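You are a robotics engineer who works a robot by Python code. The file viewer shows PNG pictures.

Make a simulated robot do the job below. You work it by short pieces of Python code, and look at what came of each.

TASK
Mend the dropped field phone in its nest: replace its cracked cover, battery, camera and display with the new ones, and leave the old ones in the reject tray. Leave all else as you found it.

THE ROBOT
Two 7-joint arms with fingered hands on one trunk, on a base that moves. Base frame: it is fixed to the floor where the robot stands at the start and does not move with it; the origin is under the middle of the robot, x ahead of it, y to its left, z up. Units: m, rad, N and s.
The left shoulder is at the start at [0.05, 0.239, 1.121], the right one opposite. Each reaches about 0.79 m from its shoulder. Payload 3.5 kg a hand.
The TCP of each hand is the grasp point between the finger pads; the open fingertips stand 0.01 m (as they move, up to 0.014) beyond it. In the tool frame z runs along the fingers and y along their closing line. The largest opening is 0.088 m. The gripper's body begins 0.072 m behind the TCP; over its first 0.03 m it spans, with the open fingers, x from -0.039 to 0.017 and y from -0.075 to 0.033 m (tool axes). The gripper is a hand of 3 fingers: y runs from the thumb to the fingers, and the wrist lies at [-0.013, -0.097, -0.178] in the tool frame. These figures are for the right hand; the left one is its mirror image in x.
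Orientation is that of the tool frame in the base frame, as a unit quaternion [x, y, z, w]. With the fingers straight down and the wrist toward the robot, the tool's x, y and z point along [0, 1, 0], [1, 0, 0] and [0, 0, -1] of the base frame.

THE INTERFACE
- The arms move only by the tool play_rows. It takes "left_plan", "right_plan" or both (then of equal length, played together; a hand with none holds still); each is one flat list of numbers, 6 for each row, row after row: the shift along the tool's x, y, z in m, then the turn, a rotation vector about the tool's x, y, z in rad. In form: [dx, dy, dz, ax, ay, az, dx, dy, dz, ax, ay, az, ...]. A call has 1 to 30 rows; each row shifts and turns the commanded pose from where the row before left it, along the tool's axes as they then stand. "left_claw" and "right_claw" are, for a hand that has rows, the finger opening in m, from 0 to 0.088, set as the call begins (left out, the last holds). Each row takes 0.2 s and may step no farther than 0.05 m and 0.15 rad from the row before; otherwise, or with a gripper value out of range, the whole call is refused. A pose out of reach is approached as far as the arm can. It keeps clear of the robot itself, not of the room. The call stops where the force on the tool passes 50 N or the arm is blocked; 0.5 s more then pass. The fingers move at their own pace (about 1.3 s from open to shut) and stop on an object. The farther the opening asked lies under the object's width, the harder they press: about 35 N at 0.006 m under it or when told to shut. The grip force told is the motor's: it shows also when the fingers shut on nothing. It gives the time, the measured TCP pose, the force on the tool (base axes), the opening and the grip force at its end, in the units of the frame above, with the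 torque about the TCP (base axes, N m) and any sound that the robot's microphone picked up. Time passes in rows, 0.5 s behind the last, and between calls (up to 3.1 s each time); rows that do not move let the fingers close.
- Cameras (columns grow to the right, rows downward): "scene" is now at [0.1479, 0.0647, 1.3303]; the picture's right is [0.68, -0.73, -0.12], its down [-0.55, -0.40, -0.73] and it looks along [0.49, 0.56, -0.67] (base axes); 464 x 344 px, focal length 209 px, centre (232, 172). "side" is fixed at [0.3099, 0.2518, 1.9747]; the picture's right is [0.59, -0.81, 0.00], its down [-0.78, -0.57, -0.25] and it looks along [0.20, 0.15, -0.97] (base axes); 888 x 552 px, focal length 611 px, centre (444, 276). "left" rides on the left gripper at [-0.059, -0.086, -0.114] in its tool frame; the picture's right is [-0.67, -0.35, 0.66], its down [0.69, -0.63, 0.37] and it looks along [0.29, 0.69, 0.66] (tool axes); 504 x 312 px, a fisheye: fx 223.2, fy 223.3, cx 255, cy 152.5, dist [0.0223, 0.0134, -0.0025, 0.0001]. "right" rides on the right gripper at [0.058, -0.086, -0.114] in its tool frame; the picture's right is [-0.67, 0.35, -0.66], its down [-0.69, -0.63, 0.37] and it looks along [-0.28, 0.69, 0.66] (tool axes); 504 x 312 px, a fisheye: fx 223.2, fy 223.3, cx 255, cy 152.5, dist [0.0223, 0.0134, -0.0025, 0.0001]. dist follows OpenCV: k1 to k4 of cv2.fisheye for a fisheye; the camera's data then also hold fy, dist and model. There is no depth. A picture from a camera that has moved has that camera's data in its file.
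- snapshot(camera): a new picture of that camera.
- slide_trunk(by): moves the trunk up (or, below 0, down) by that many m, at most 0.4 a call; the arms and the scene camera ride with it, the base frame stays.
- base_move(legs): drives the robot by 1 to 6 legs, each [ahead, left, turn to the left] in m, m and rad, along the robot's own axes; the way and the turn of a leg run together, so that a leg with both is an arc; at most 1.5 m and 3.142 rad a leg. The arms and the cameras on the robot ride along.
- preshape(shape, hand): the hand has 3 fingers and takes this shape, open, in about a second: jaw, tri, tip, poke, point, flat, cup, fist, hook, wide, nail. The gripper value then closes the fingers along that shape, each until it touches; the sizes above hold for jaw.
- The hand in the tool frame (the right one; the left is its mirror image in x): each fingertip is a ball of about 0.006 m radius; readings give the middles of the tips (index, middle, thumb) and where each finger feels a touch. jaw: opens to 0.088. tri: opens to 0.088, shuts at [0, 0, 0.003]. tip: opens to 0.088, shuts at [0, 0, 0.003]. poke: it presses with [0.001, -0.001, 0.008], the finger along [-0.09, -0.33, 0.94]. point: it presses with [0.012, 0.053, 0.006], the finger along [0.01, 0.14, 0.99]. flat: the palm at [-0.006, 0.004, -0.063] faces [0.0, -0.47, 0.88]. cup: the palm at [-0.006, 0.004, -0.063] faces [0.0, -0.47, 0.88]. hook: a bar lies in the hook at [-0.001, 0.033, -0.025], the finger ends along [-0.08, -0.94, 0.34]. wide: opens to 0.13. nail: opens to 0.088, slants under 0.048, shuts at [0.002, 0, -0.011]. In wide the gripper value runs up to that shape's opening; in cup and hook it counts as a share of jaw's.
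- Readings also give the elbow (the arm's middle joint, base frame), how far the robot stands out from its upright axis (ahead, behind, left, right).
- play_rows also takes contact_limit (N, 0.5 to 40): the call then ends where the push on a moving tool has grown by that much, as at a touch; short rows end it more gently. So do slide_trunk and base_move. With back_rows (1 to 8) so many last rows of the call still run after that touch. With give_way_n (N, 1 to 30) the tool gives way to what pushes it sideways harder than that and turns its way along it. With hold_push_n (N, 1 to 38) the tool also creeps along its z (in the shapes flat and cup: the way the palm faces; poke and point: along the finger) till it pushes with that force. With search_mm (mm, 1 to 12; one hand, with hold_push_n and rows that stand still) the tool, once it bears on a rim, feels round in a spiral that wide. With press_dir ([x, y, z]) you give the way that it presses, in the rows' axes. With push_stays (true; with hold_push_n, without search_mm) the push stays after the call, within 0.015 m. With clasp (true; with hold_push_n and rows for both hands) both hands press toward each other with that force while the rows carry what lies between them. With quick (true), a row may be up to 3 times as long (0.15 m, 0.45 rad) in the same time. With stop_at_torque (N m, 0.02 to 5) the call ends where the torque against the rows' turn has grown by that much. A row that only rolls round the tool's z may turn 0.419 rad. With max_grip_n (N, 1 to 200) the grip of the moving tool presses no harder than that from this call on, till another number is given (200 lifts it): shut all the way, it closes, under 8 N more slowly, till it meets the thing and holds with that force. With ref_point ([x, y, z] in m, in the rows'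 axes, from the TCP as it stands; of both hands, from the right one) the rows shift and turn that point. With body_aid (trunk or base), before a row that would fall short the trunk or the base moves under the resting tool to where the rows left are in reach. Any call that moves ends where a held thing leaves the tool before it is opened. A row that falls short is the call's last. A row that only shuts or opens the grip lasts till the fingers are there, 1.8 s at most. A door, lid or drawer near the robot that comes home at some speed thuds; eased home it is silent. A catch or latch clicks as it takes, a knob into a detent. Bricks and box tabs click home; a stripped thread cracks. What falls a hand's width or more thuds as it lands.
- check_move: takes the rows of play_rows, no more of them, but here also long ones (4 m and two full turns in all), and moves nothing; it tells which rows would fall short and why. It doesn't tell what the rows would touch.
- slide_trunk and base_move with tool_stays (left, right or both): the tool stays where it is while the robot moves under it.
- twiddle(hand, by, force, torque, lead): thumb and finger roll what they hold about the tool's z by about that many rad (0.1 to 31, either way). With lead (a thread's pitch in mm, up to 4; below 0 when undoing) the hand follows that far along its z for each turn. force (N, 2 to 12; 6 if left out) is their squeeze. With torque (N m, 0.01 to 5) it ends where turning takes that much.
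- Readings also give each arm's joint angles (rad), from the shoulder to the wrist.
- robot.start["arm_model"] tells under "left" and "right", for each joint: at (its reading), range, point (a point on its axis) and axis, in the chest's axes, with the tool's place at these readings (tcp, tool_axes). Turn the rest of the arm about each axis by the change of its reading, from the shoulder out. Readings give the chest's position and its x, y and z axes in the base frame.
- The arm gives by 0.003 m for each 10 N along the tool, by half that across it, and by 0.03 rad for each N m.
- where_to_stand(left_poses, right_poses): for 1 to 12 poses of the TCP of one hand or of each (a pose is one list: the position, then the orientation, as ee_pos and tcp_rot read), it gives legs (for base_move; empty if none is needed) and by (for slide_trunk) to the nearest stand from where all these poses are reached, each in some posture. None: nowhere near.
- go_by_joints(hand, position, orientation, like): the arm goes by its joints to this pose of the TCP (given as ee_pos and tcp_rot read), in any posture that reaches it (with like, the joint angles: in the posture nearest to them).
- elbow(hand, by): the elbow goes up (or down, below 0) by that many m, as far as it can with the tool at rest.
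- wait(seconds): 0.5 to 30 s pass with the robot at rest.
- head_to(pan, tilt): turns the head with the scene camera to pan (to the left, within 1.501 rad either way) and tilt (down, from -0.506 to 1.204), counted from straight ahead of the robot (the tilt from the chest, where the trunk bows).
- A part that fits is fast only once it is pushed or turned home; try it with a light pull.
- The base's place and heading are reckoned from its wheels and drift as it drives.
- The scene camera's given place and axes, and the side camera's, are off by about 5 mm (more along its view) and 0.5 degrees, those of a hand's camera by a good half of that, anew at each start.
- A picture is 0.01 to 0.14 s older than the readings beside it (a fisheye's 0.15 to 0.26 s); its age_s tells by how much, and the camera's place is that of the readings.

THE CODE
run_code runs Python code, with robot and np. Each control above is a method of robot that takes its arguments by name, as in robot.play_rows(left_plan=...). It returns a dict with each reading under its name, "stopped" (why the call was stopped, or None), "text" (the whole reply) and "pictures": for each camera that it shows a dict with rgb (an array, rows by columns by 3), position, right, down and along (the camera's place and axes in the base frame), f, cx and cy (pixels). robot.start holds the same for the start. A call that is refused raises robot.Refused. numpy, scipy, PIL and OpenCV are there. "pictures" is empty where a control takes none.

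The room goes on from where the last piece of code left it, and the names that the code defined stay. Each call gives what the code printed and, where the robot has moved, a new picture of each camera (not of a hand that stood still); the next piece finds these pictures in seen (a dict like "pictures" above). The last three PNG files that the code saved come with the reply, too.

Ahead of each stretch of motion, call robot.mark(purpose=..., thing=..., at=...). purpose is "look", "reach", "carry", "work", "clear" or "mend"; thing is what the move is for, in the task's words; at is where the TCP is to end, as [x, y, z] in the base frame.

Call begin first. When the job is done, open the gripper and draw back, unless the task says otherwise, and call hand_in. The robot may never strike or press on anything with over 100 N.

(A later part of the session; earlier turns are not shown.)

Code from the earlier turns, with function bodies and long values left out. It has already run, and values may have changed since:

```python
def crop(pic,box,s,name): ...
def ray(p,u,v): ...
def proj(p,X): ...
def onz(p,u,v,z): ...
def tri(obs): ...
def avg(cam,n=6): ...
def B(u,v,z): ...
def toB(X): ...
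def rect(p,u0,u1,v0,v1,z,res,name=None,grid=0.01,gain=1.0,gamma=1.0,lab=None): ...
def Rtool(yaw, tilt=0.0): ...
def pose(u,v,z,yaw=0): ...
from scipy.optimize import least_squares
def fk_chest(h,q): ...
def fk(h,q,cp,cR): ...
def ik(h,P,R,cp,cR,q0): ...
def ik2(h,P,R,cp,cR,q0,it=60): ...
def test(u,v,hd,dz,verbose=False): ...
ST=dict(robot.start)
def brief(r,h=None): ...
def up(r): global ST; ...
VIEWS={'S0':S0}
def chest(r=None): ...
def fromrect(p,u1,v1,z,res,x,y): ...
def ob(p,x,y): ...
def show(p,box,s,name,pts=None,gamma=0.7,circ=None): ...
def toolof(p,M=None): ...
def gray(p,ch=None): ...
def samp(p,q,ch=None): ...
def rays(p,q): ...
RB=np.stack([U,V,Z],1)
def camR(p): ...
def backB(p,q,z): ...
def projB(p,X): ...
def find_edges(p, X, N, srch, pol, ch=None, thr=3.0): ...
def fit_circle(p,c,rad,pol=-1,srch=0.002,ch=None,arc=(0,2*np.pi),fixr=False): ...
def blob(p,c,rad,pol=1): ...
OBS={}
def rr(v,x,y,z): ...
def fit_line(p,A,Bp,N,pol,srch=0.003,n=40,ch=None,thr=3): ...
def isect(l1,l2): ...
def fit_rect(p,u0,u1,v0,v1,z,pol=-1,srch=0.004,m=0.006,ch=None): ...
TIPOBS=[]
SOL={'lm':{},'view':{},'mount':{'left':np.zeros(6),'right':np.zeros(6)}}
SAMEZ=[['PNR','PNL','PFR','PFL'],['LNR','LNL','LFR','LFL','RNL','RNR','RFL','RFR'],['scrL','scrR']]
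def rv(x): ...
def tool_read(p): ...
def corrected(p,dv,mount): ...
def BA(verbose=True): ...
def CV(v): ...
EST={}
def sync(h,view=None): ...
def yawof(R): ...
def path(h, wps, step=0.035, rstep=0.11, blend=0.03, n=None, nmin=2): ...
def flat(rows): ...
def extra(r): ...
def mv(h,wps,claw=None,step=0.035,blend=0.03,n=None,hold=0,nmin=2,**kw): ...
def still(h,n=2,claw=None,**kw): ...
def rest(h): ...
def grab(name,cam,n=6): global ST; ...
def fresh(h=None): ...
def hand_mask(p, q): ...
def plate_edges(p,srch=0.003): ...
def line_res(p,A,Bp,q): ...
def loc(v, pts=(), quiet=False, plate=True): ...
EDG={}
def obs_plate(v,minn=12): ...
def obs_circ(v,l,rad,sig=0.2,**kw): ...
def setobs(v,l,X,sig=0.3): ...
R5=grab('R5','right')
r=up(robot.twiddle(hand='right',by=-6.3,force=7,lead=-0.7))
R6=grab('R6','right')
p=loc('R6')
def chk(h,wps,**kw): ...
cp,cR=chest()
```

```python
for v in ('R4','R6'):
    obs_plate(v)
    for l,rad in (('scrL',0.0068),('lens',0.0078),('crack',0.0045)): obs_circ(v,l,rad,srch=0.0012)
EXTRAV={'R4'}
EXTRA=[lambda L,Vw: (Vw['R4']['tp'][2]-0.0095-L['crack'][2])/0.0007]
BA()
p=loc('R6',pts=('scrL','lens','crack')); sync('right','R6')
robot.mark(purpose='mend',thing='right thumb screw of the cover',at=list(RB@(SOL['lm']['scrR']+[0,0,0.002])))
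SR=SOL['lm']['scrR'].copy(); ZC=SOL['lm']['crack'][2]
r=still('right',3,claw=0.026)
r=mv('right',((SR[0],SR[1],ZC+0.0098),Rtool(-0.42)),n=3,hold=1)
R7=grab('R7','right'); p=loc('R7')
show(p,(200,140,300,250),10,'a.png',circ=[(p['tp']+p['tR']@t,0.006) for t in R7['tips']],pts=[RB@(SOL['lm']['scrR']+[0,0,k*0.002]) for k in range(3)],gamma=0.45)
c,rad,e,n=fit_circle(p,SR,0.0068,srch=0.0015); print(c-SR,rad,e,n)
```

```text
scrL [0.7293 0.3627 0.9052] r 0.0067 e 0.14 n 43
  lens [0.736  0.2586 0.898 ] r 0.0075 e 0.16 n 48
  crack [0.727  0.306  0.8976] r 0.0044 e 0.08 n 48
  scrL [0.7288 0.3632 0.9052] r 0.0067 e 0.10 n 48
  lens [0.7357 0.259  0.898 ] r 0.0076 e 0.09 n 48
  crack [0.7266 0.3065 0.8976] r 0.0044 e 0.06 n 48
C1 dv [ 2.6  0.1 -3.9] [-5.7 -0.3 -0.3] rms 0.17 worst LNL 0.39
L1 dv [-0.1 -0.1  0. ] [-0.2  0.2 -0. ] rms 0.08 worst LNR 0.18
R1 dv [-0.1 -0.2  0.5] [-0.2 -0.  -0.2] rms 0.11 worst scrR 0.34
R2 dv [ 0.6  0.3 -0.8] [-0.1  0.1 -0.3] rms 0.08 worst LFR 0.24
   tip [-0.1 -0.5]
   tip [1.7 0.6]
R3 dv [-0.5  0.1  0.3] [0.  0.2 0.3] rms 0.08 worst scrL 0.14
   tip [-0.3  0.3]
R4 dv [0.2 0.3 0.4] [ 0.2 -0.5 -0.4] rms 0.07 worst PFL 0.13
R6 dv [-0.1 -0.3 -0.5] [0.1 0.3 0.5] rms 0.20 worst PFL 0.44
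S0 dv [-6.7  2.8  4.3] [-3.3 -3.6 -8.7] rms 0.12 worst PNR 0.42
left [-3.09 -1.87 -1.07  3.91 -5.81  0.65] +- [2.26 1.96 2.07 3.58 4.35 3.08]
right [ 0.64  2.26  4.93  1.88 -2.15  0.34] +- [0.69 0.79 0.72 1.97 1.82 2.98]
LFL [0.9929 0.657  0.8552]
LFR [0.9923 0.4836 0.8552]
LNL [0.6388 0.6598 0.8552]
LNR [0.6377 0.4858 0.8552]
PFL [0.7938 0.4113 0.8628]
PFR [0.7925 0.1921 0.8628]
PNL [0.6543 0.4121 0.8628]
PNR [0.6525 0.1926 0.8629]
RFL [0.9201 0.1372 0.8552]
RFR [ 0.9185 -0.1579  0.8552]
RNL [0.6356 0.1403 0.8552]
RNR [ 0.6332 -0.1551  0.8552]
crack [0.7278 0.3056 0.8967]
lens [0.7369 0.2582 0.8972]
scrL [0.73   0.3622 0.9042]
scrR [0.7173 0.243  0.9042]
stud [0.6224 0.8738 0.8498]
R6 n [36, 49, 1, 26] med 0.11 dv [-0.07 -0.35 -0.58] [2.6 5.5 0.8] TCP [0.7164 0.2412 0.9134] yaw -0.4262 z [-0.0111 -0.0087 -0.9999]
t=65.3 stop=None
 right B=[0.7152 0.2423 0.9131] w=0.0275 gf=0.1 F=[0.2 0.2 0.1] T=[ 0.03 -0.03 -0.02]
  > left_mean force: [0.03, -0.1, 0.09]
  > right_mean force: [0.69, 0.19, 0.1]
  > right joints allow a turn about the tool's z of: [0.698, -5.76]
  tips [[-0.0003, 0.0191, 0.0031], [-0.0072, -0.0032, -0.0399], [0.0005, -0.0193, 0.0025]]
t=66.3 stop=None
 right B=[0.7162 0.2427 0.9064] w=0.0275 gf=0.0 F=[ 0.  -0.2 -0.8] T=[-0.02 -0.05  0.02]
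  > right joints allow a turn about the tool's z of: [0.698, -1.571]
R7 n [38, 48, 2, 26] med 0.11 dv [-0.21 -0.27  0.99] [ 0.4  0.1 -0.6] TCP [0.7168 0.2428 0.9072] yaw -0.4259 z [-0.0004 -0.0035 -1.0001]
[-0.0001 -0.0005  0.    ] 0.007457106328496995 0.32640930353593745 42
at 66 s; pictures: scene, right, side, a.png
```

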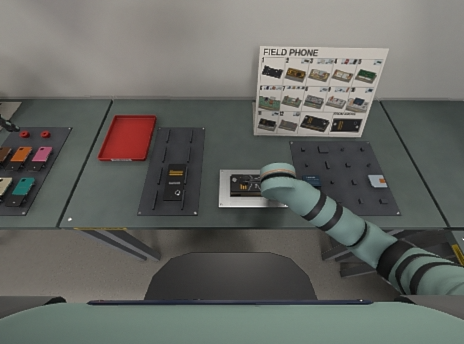

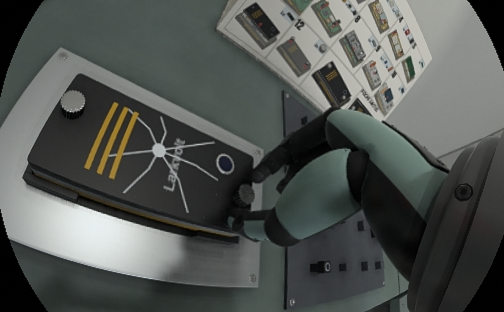

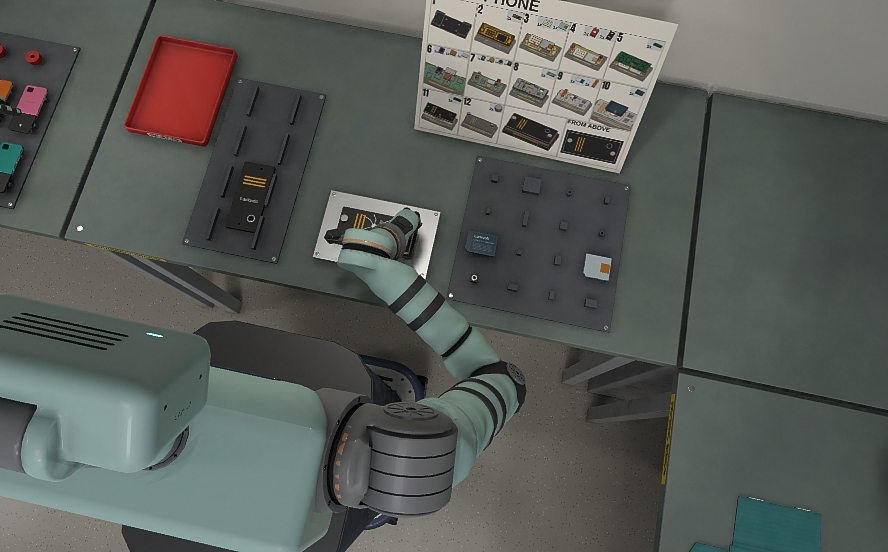

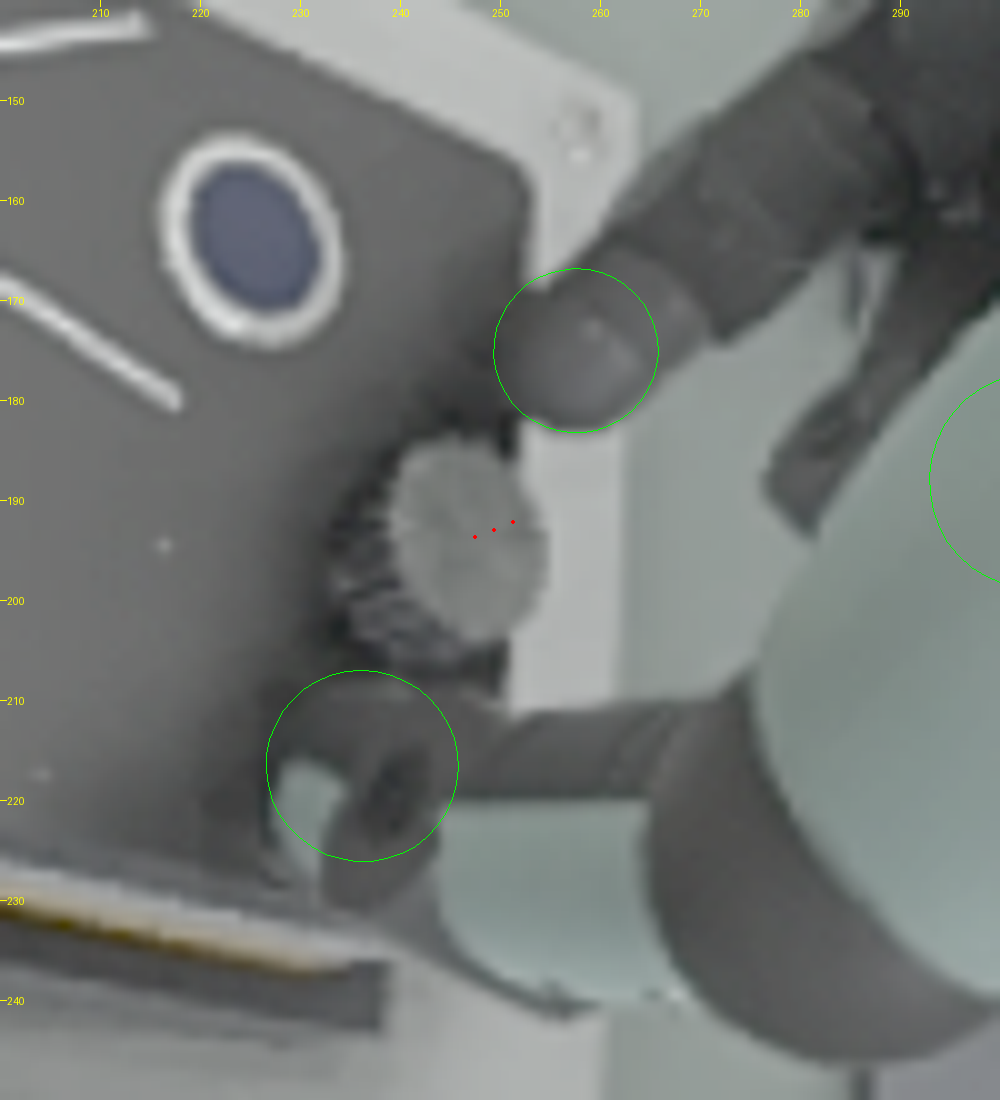

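```python
def rob(e,c=1.0): return np.sign(e)*c*np.sqrt(np.log1p((e/c)**2))
def loc(v,pts=(),quiet=False,plate=True):
    dv=SOL['view'].get(v,np.zeros(6)); L=SOL['lm']
    for it,sr in enumerate((0.003,0.0018)):
        E=plate_edges(corrected(VIEWS[v],dv,SOL['mount']),sr) if plate else []
        def f(x):
            p=corrected(VIEWS[v],x,SOL['mount'])
            return np.concatenate([rob(line_res(p,L[a],L[b],q)/0.3)*0.3 for a,b,q in E if len(q)]+[rob((projB(p,L[l])-OBS[(v,l)][0])/OBS[(v,l)][1],2) for l in pts]+[x/([0.0007]*3+[0.0009]*3)])
        s=least_squares(f,dv,x_scale=1e-3); dv=s.x
    SOL['view'][v]=dv; p=CV(v); EDG[v]=E
    if not quiet: print(v,'n',[len(e[2]) for e in E],'med %.2f'%(np.median(np.abs(s.fun))),'dv',np.round(dv[:3]@RB*1e3,2),np.round(dv[3:]@RB*1e3,1),'TCP',toB(p['tp']),'yaw %.4f'%yawof(p['tR']),'z',toB(p['tR'][:,2]))
    return p
def turn(h,ang,dz=0.0,per=0.14,claw=None,**kw):
    n=int(np.ceil(abs(ang)/per))+1; w=np.ones(n); w[0]=w[-1]=0.5; w/=w.sum()
    rows=np.zeros((n,6)); rows[:,5]=-ang*w; rows[:,2]=-dz*w
    a={h+'_plan':flat(rows)}
    if claw is not None: a[h+'_claw']=claw
    r=up(robot.play_rows(**a,**kw)); brief(r,h); extra(r); print('  tips',r[h+'_fingertips'])
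    if r['stopped']: sync(h)
    else: EST[h]=(EST[h][0]+[0,0,dz],EST[h][1]@rv([0,0,-ang]))
    return r
loc('R7'); sync('right','R7')
robot.mark(purpose='work',thing='right thumb screw of the cover',at=list(RB@(SR+[0,0,0.002])))
r=mv('right',((SR[0],SR[1],0.9061),Rtool(-0.42)),n=1,hold=3,claw=0.0,max_grip_n=10); print(r['right_fingertips'])
r=turn('right',2.2)
R8=grab('R8','right'); p=loc('R8')
show(p,(200,140,300,250),10,'a.png',circ=[(p['tp']+p['tR']@t,0.006) for t in R8['tips']],pts=[RB@(SR+[0,0,k*0.002]) for k in range(3)],gamma=0.45)
```

```text
R7 n [37, 48, 2, 26] med 0.09 dv [-0.14 -0.15  0.82] [ 0.1 -0.1 -0.1] TCP [0.7169 0.243  0.9071] yaw -0.4254 z [-0.0003 -0.0038 -1.0001]
t=67.5 stop=None
 right B=[0.7164 0.2432 0.9067] w=0.0092 gf=9.6 F=[-0.2  0.3  2.2] T=[ 0.01 -0.    0.01]
  > left_mean force: [-0.04, 0.08, 0.13]
  > right_mean force: [0.49, 0.17, 1.22]
  > right_touch: [[0.0011, 0.0101, 0.006], -, [-0.0003, -0.0068, 0.0043]]
  > right joints allow a turn about the tool's z of: [0.698, -1.571]
[[-0.0003, 0.0137, 0.0038], [-0.0072, -0.0032, -0.0399], [-0.0004, -0.0116, 0.0025]]
t=71.4 stop=None
 right B=[0.7141 0.2446 0.9066] w=0.0091 gf=9.8 F=[-8.5  0.4  3.8] T=[-0.01  0.   -0.01]
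  > right_touch: [[0.001, 0.0032, 0.0043], -, [0.0011, -0.0044, 0.0015]]
  > right joints allow a turn about the tool's z of: [0.349, -3.491]
  tips [[0.001, 0.0048, 0.0017], [-0.0058, -0.0018, -0.0483], [0.006, -0.0039, 0.0002]]
R8 n [50, 9, 43, 15] med 0.23 dv [-1.78  0.75 -0.14] [-0.   0.2  0. ] TCP [0.7124 0.2456 0.9062] yaw 1.7812 z [ 0.0095  0.0128 -0.9998]
at 71 s; pictures: scene, right, side, a.png
```

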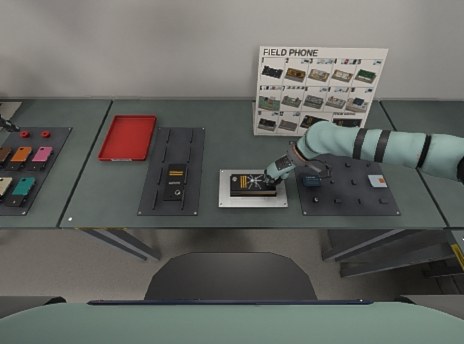

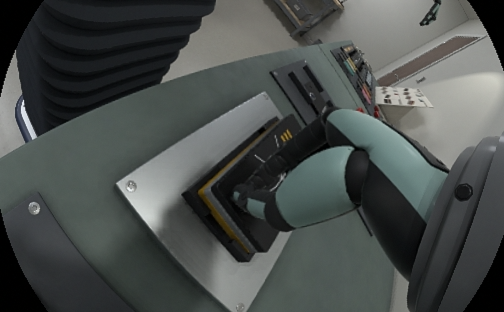

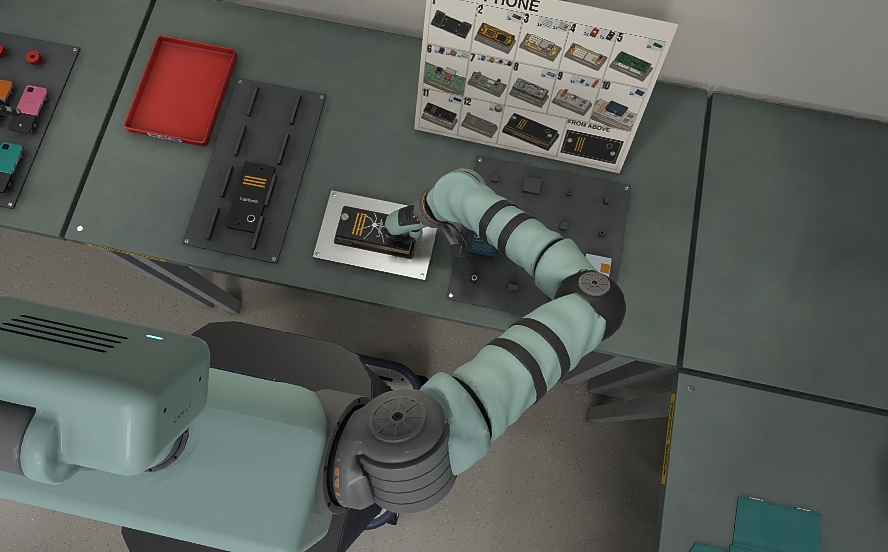

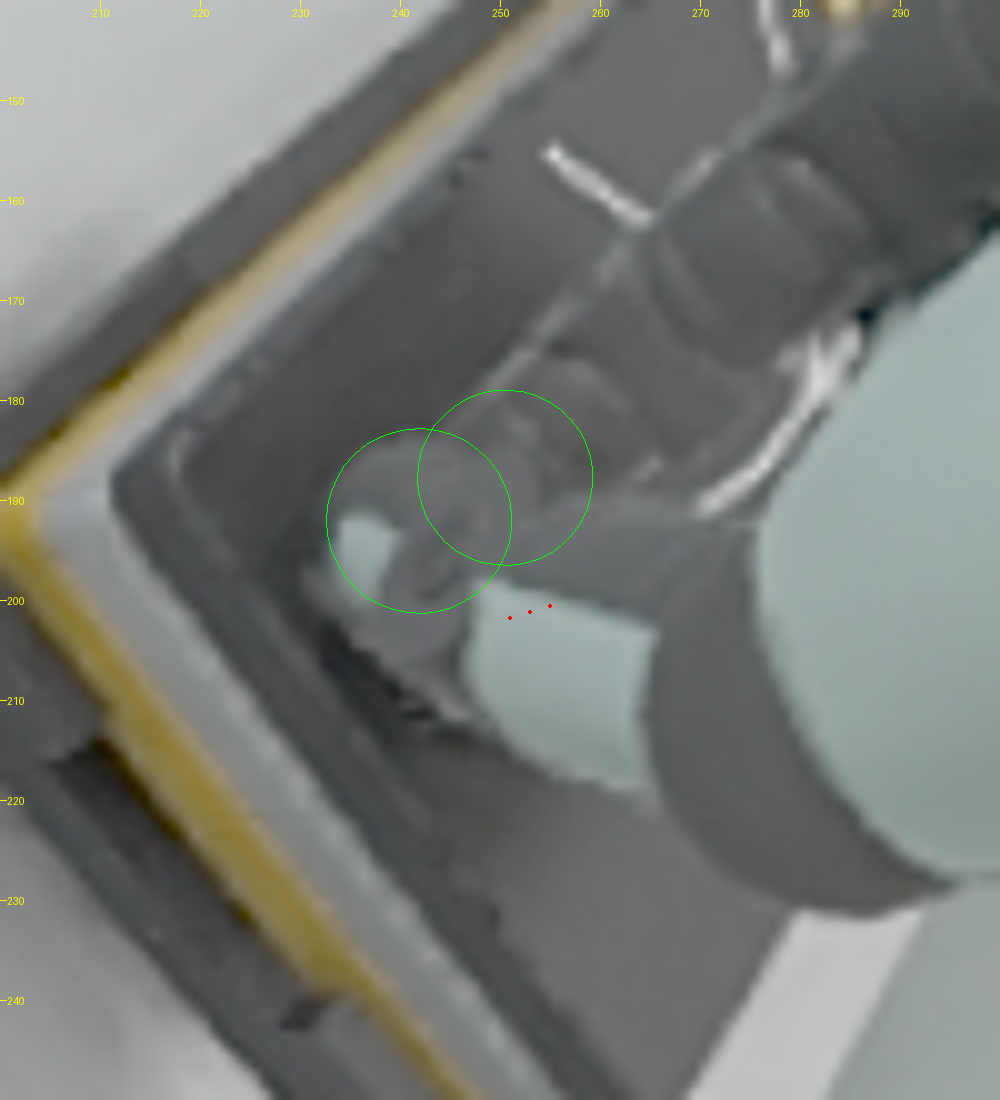

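```python
robot.mark(purpose='mend',thing='right thumb screw of the cover',at=list(RB@(SR+[0,0,0.02])))
r=still('right',3,claw=0.032)
R9=grab('R9','right'); p=loc('R9')
show(p,(200,140,300,250),10,'a.png',circ=[(p['tp']+p['tR']@t,0.006) for t in R9['tips']],pts=[RB@(SR+[0,0,k*0.002]) for k in range(3)],gamma=0.45)
show(p,(20,60,380,312),4,'b.png',pts=[RB@SOL['lm'][l] for l in SOL['lm'] if l[0] in 'PR'],gamma=0.6)
```

```text
t=73.2 stop=None
 right B=[0.7156 0.244  0.9058] w=0.0338 gf=0.0 F=[0.4 0.2 0. ] T=[-0.02 -0.    0.01]
  > left_mean force: [0.0, 0.04, 0.14]
  > right_mean force: [-1.54, -0.54, 0.67]
  > right joints allow a turn about the tool's z of: [0.349, -3.665]
  tips [[0.0008, 0.0216, 0.0024], [-0.0067, -0.0025, -0.0402], [0.0, -0.0222, 0.0007]]
R9 n [50, 8, 43, 16] med 0.27 dv [-2.25  1.05  0.39] [0.1 0.2 0.1] TCP [0.7135 0.2452 0.9061] yaw 1.7821 z [ 0.0082  0.0106 -0.9999]
at 73 s; pictures: scene, right, side, a.png, b.png
```

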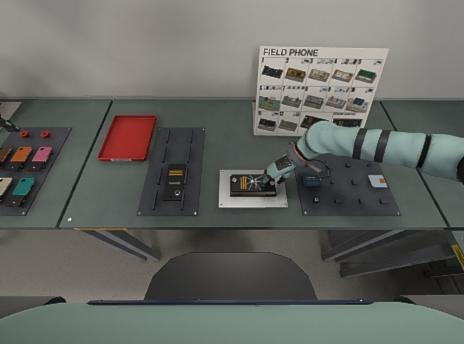

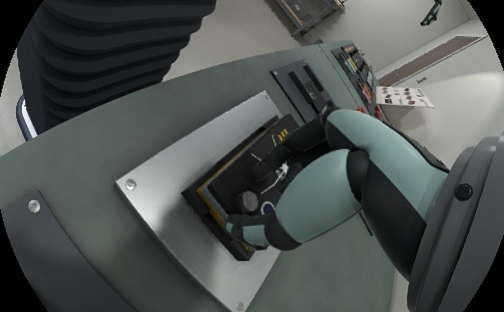

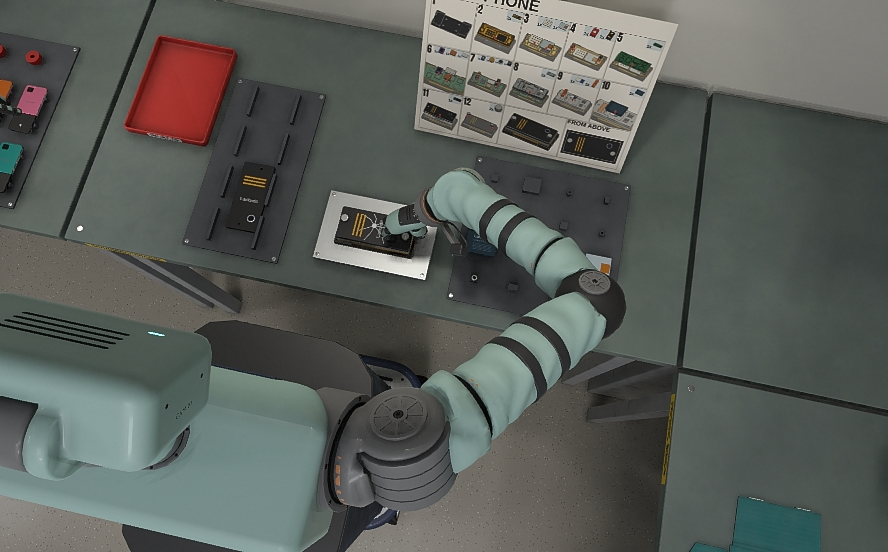

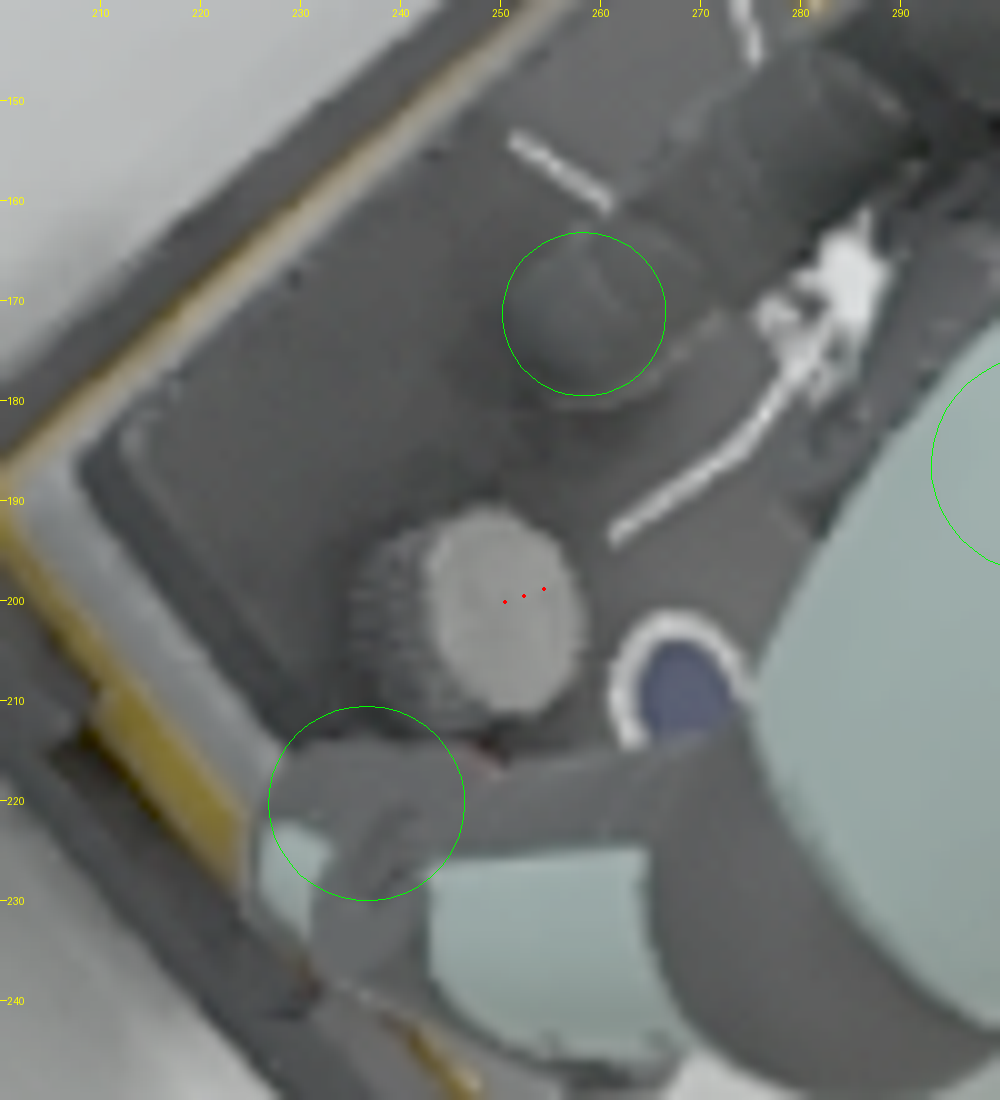

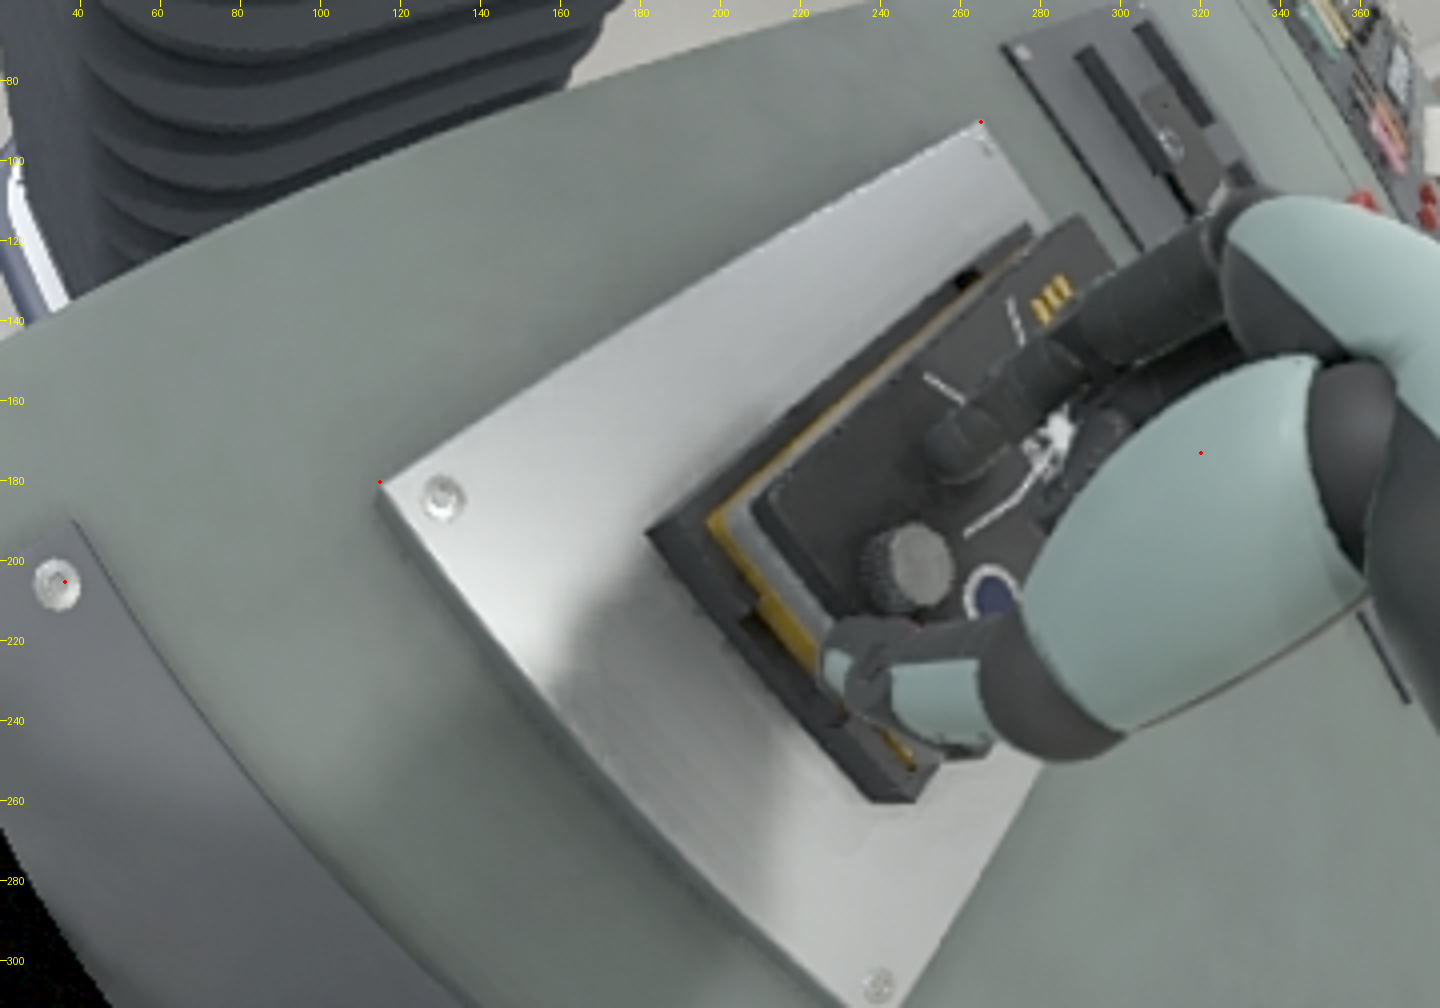

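```python
def px(v,l,x,y,sig=0.4): OBS[(v,l)]=(np.array([x,y],float),sig)
p=CV('R9')
c=blob(p,backB(p,np.array([34.3,206]),0.8552),0.0065); setobs('R9','RNL',c,0.4)
c=blob(p,backB(p,np.array([275.5,72.8]),0.8552),0.0065); setobs('R9','LNR',c,0.4)
obs_plate('R9',minn=12); print({k:v for k,v in OBS.items() if k[0]=='R9'})
OBS.pop(('R9','PFR'),None);OBS.pop(('R9','PFL'),None)
c,rad,e,n=fit_circle(p,SOL['lm']['lens'],0.0076,srch=0.0015,arc=(2.6,5.6),fixr=True); print(c,rad,e,n); setobs('R9','lens',c,0.5)
c,rad,e,n=fit_circle(p,SR,0.0068,srch=0.0015); print(c,rad,e,n); setobs('R9','scrR2',c,0.25)
# crack line ends
for v,pts in {'R2':{'e1':(55+718/7,85+848/7),'e2':(55+928/7,85+770/7),'e3':(55+482/7,85+632/7)},'R9':{'e1':(251.5,154),'e2':(261.5,193.7)},'R3':{'e1':(150+168/7,110+558/7),'e2':(211.2,179)},'R4':{'e2':(227.2,171.5)},'R6':{'e2':(211.3,181.2)}}.items():
    for l,xy in pts.items():
        if l!='e3': px(v,l,*xy,0.5)
SAMEZ.append(['e1','e2','crack'])
EXTRA.append(lambda L,Vw:(L['scrR2'][:2]-L['scrR'][:2])/0.0001)
BA()
for v in ('R5','R7','R8','R9'): loc(v)
print([toB(VIEWS[v]['ee']) for v in ('R5','R7','R8','R9')])
print([toB(toolof(VIEWS[v])[0]) for v in ('R5','R7','R8','R9')])
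```

```text
{('R9', 'RNL'): (array([ 34.4127, 206.1374]), 0.4), ('R9', 'LNR'): (array([275.8536,  73.1468]), 0.4), ('R9', 'PNR'): (array([115.965 , 181.3744]), 0.2), ('R9', 'PNL'): (array([265.0144,  90.3815]), 0.5)}
[0.7373 0.2566 0.8972] 0.0076 0.16536322649895888 34
[0.7177 0.2427 0.9042] 0.006807755625701638 0.1217986242213311 48
C1 dv [ 3.4  0.5 -3.5] [-6.1 -0.7 -0.5] rms 0.22 worst RNL 0.74
L1 dv [-0.  -0.1  0.1] [-0.3  0.2 -0. ] rms 0.07 worst LNR 0.16
R1 dv [-0.1 -0.3  0.6] [-0.4  0.1  0.4] rms 0.13 worst LNR 0.34
R2 dv [ 0.8  0.1 -0.9] [-0.1 -0.2 -0. ] rms 0.18 worst e2 0.53
   tip [-0.2  0.4]
   tip [1.6 2.3]
R3 dv [-0.4 -0.   0.2] [0.  0.2 0.2] rms 0.17 worst e2 0.35
   tip [-0.4  1.4]
R4 dv [0.4 0.2 0.2] [ 0.5 -0.6 -0.8] rms 0.13 worst e2 0.29
R6 dv [ 0.2  0.  -0.7] [0.1 0.4 0.8] rms 0.28 worst e2 0.56
R9 dv [-1.   0.3  0.3] [ 0.  -0.1 -0.8] rms 0.23 worst lens 0.37
S0 dv [-5.3  1.9  4.7] [-2.6 -3.4 -8.4] rms 0.11 worst LNL 0.32
left [-3.28 -1.17 -1.54  3.3  -5.95  0.53] +- [2.24 1.89 2.04 3.51 4.37 3.05]
right [ 0.87  3.1   5.21  0.48 -1.71  0.58] +- [0.56 0.57 0.62 1.7  1.71 2.93]
LFL [0.9937 0.6569 0.8562]
LFR [0.9931 0.4836 0.8562]
LNL [0.6398 0.6596 0.8562]
LNR [0.6385 0.4857 0.8562]
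PFL [0.7952 0.4115 0.8627]
PFR [0.7939 0.1922 0.8627]
PNL [0.6556 0.4122 0.8626]
PNR [0.6541 0.1929 0.8627]
RFL [0.921  0.1372 0.8562]
RFR [ 0.9193 -0.1577  0.8562]
RNL [0.6362 0.1395 0.8562]
RNR [ 0.6343 -0.1549  0.8562]
crack [0.7294 0.3057 0.896 ]
e1 [0.6977 0.2799 0.896 ]
e2 [0.7248 0.2628 0.896 ]
lens [0.7387 0.258  0.8961]
scrL [0.7315 0.3624 0.9038]
scrR [0.7186 0.2431 0.9038]
scrR2 [0.7186 0.2431 0.9036]
stud [0.6233 0.8733 0.8511]
R5 n [48, 40, 7, 48] med 0.05 dv [ 0.76 -0.18 -0.15] [-0.1 -0.  -0. ] TCP [0.7176 0.244  0.9059] yaw -0.0110 z [-0.0051 -0.0002 -1.    ]
R7 n [37, 48, 2, 26] med 0.11 dv [0.17 0.16 0.78] [ 0.2 -0.1 -0. ] TCP [0.7172 0.2433 0.907 ] yaw -0.4254 z [-0.0003 -0.0037 -1.0001]
R8 n [50, 8, 42, 15] med 0.19 dv [-0.17  0.19 -0.34] [-0.2 -0.  -0.1] TCP [0.714 0.245 0.906] yaw 1.7811 z [ 0.0097  0.0127 -0.9998]
R9 n [50, 9, 42, 16] med 0.20 dv [-0.72  0.46  0.26] [-0.1 -0.  -0. ] TCP [0.715  0.2446 0.906 ] yaw 1.7820 z [ 0.0085  0.0103 -0.9999]
[array([0.7171, 0.2444, 0.9056]), array([0.7162, 0.2427, 0.9064]), array([0.7141, 0.2446, 0.9066]), array([0.7156, 0.244 , 0.9058])]
[array([0.7166, 0.244 , 0.9066]), array([0.7178, 0.2435, 0.9061]), array([0.7143, 0.2451, 0.9061]), array([0.7159, 0.2442, 0.9056])]
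at 73 s; pictures: none, as the robot has not moved
```

```python
SR=SOL['lm']['scrR'].copy(); ZC=SOL['lm']['crack'][2]
EST['right']=(np.array([0.7170,0.2432,0.9061]),Rtool(1.78))   # commanded pose
r=mv('right',[((0.7175,0.243,0.922),None),((SR[0],SR[1],0.925),Rtool(0.7)),((SR[0],SR[1],0.925),Rtool(-0.4))],step=0.04)
r=up(robot.preshape(shape='tri',hand='right')); print(r['right_fingertips'])
r=still('right',6,claw=0.028)
Ra=grab('Ra','right'); p=loc('Ra'); print(toB(Ra['ee']),toB(toolof(Ra)[0]))
show(p,(200,140,300,250),10,'a.png',circ=[(p['tp']+p['tR']@t,0.006) for t in Ra['tips']],pts=[RB@(SR+[0,0,k*0.002]) for k in range(3)],gamma=0.45)
```

```text
t=78.1 stop=None
 right B=[0.7176 0.2442 0.9233] w=0.0338 gf=0.1 F=[ 0.4 -0.1 -0.3] T=[-0.01  0.01  0.02]
  > right joints allow a turn about the tool's z of: [0.873, -1.571]
[[0.0075, 0.0493, 0.0019], [-0.008, 0.0436, 0.0047], [0.0003, -0.0501, 0.0011]]
t=81.6 stop=None
 right B=[0.7175 0.2441 0.9233] w=0.0278 gf=0.0 F=[-0.   0.2  0.2] T=[-0.01  0.03  0.  ]
  > left_mean force: [-0.02, 0.01, -0.21]
  > right_mean force: [-0.02, 0.01, 0.05]
  > right joints allow a turn about the tool's z of: [0.873, -1.571]
  tips [[0.0067, 0.0199, 0.0031], [-0.0073, 0.0197, 0.003], [0.0002, -0.0211, 0.0017]]
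Ra n [40, 49, 2, 32] med 0.10 dv [ 0.23 -0.09  0.43] [ 0.1 -0.1  0.1] TCP [0.7185 0.2436 0.924 ] yaw -0.3904 z [ 0.0052  0.0049 -1.    ]
[0.7175 0.2441 0.9233] [0.7191 0.2433 0.9238]
at 82 s; pictures: scene, right, side, a.png
```

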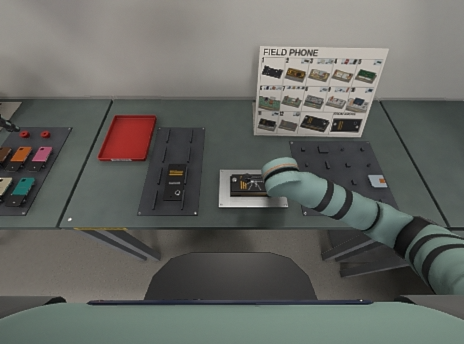

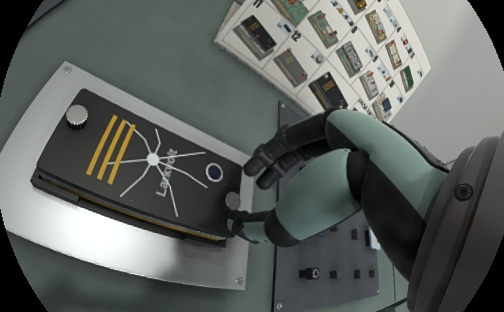

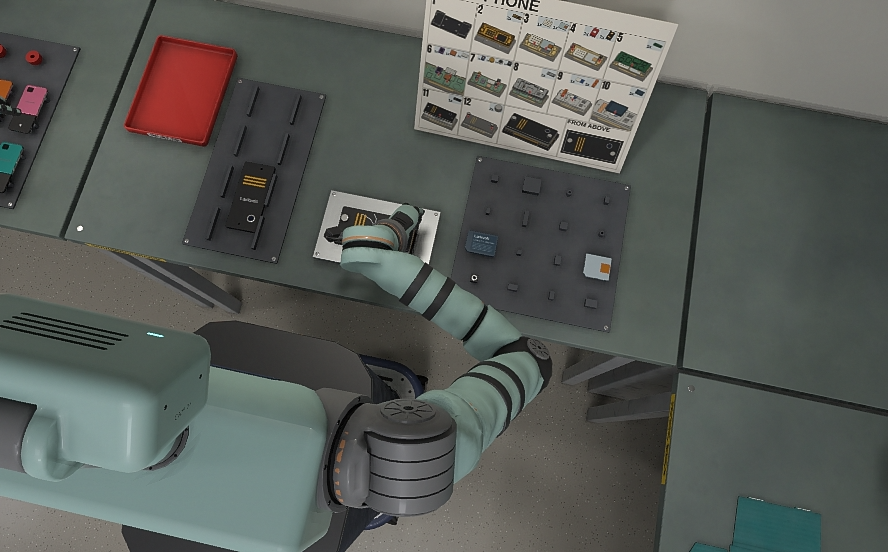

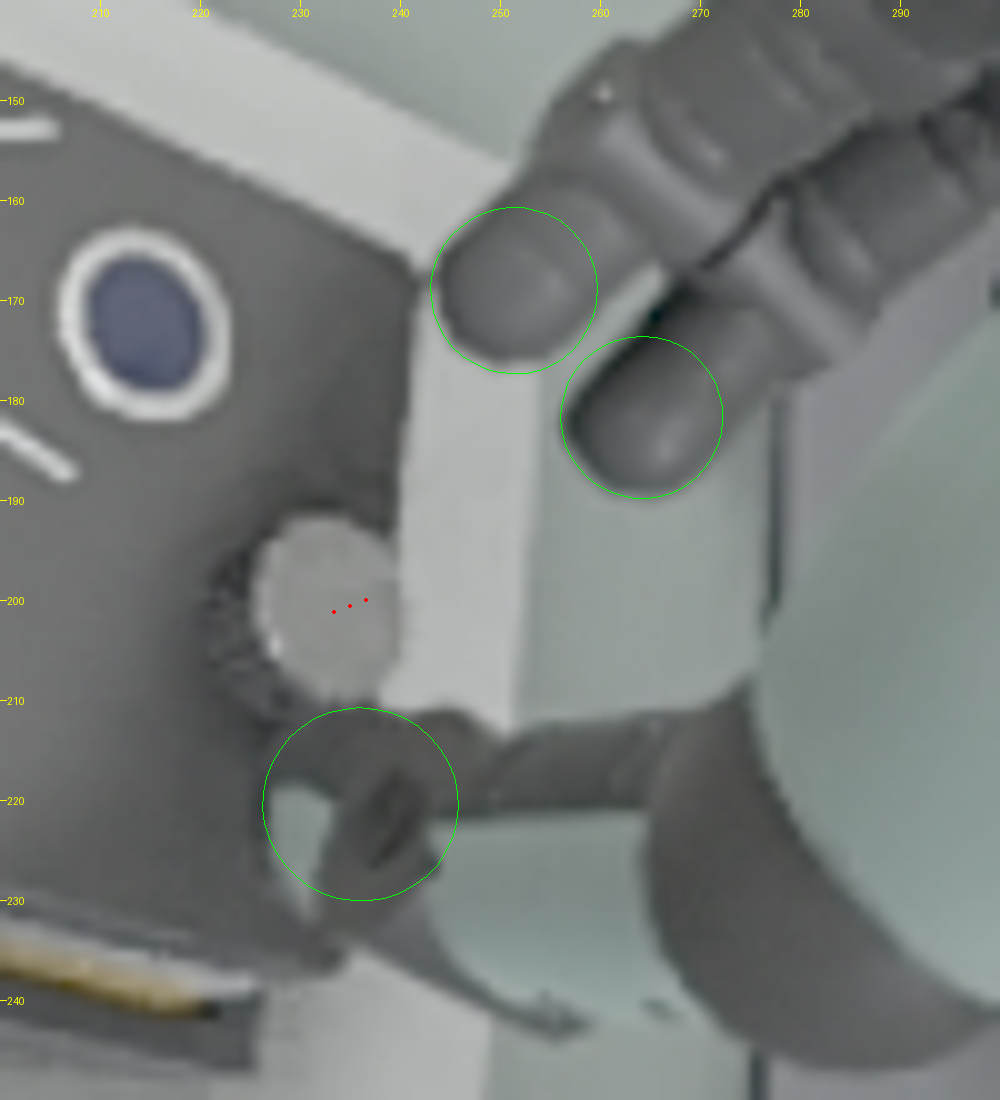

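```python
TIPOBS.append(('Ra',Ra['tips'][0],np.array([251.4,168.8]),0.7)); TIPOBS.append(('Ra',Ra['tips'][1],np.array([264.2,181.6]),0.7))
obs_plate('Ra')
for l,rad in (('scrL',0.0068),('lens',0.0078),('crack',0.0045)): obs_circ('Ra',l,rad,srch=0.0012)
robot.mark(purpose='work',thing='right thumb screw of the cover',at=list(RB@(SR+[0,0,0.002])))
EST['right']=(np.array([0.7185,0.2436,0.9243]),EST['right'][1])
r=mv('right',((SR[0],SR[1],0.9057),None),n=4,hold=1)
r=still('right',4,claw=0.0,max_grip_n=10)
Rb=grab('Rb','right'); p=loc('Rb')
show(p,(200,140,300,250),10,'a.png',circ=[(p['tp']+p['tR']@t,0.006) for t in Rb['tips']],pts=[RB@(SR+[0,0,k*0.002]) for k in range(3)],gamma=0.45)
```

```text
scrL [0.7317 0.3625 0.9038] r 0.0067 e 0.08 n 48
  lens [0.7391 0.2581 0.8961] r 0.0077 e 0.11 n 48
  crack [0.7297 0.3058 0.896 ] r 0.0044 e 0.08 n 48
t=82.7 stop=None
 right B=[0.7179 0.2448 0.9058] w=0.0278 gf=0.1 F=[-0.9 -0.   0.2] T=[ 0.03 -0.    0.03]
  > right joints allow a turn about the tool's z of: [0.873, -1.571]
t=84.3 stop=None
 right B=[0.7175 0.2449 0.9055] w=0.0078 gf=7.8 F=[0.3 0.1 0.2] T=[0.03 0.02 0.02]
  > left_mean force: [-0.03, -0.13, -0.05]
  > right_mean force: [0.13, -0.08, 0.82]
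  > right_touch: [[0.0045, 0.0052, 0.0023], [-0.0043, 0.0061, 0.0043], [0.0003, -0.0076, 0.0022]]
  > right joints allow a turn about the tool's z of: [0.873, -1.571]
  tips [[0.0066, 0.0084, 0.0034], [-0.0069, 0.0096, 0.0038], [0.0009, -0.0112, 0.0019]]
Rb n [39, 47, 3, 28] med 0.07 dv [ 0.44 -0.22 -0.12] [-0.  -0.   0.1] TCP [0.7182 0.2435 0.9053] yaw -0.3903 z [ 0.0046  0.0058 -1.    ]
at 84 s; pictures: scene, right, side, a.png
```

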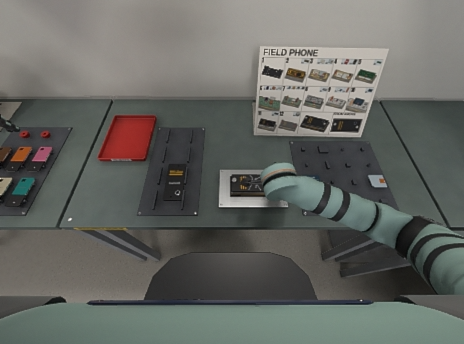

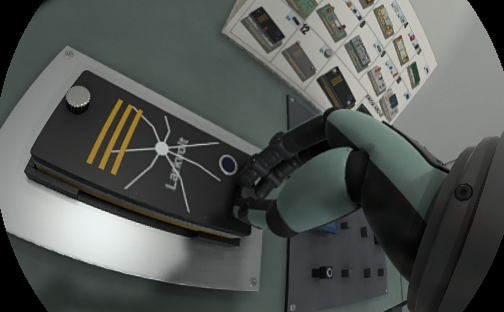

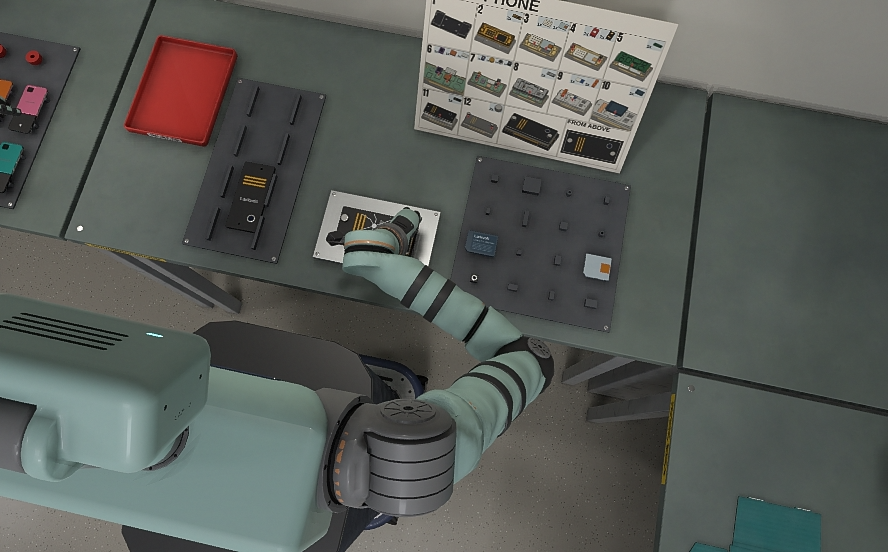

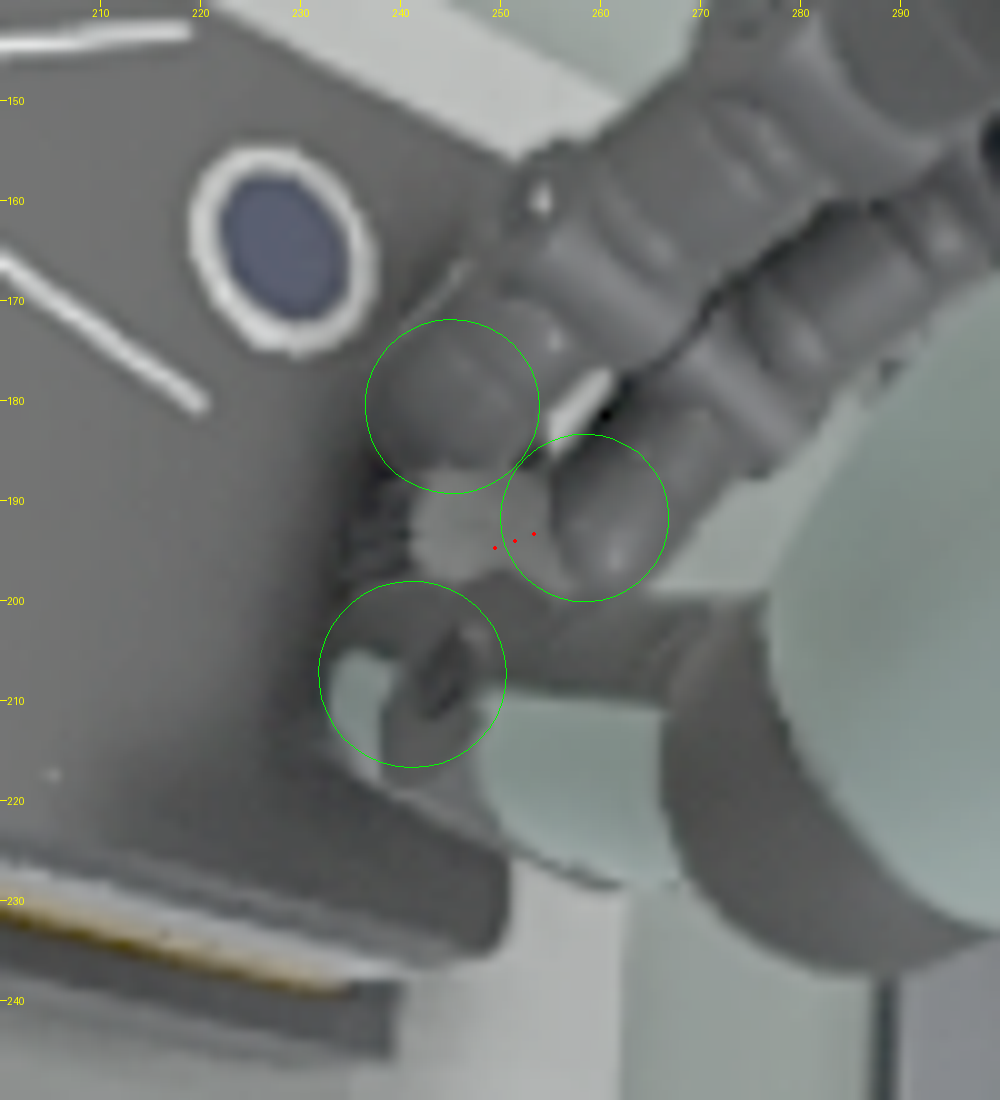

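```python
def stroke(h,ang,d=(0,0,0),per=0.135,claw=None,**kw):
    n=int(np.ceil(abs(ang)/per))+1; w=np.ones(n); w[0]=w[-1]=0.5; w/=w.sum()
    p,R=EST[h]; rows=[]; d=np.array(d,float)
    for k in range(n):
        rows.append(np.r_[R.T@(RB@d)*w[k],0,0,-ang*w[k]]); R=R@rv([0,0,-ang*w[k]])
    a={h+'_plan':flat(rows)}
    if claw is not None: a[h+'_claw']=claw
    r=up(robot.play_rows(**a,**kw)); brief(r,h); extra(r); print('  tips',r[h+'_fingertips'])
    if r['stopped']: sync(h)
    else: EST[h]=(p+d,R)
    return r
r=stroke('right',2.2,d=(0.0014,-0.0010,0))
Rc=grab('Rc','right'); p=loc('Rc')
show(p,(200,140,300,250),10,'a.png',circ=[(p['tp']+p['tR']@t,0.006) for t in Rc['tips']],pts=[RB@(SR+[0,0,k*0.002]) for k in range(3)],gamma=0.45)
```

```text
t=88.3 stop=None
 right B=[0.7226 0.2449 0.9066] w=0.0020 gf=10.5 F=[6.2 2.8 3.9] T=[-0.   -0.05 -0.1 ]
  > right_touch: [[0.0068, 0.0072, 0.0042], -, [-0.0009, -0.004, 0.004]]
  > right joints allow a turn about the tool's z of: [0.349, -3.491]
  tips [[0.0072, 0.0103, 0.0053], [-0.0074, 0.0021, 0.0024], [-0.0023, -0.0058, 0.0007]]
Rc n [31, 8, 45, 13] med 0.36 dv [-0.09  1.12  0.19] [ 0.2  0.1 -0.2] TCP [0.7225 0.2453 0.9076] yaw 1.8013 z [ 0.0143  0.0129 -0.9998]
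at 88 s; pictures: scene, right, side, a.png
```

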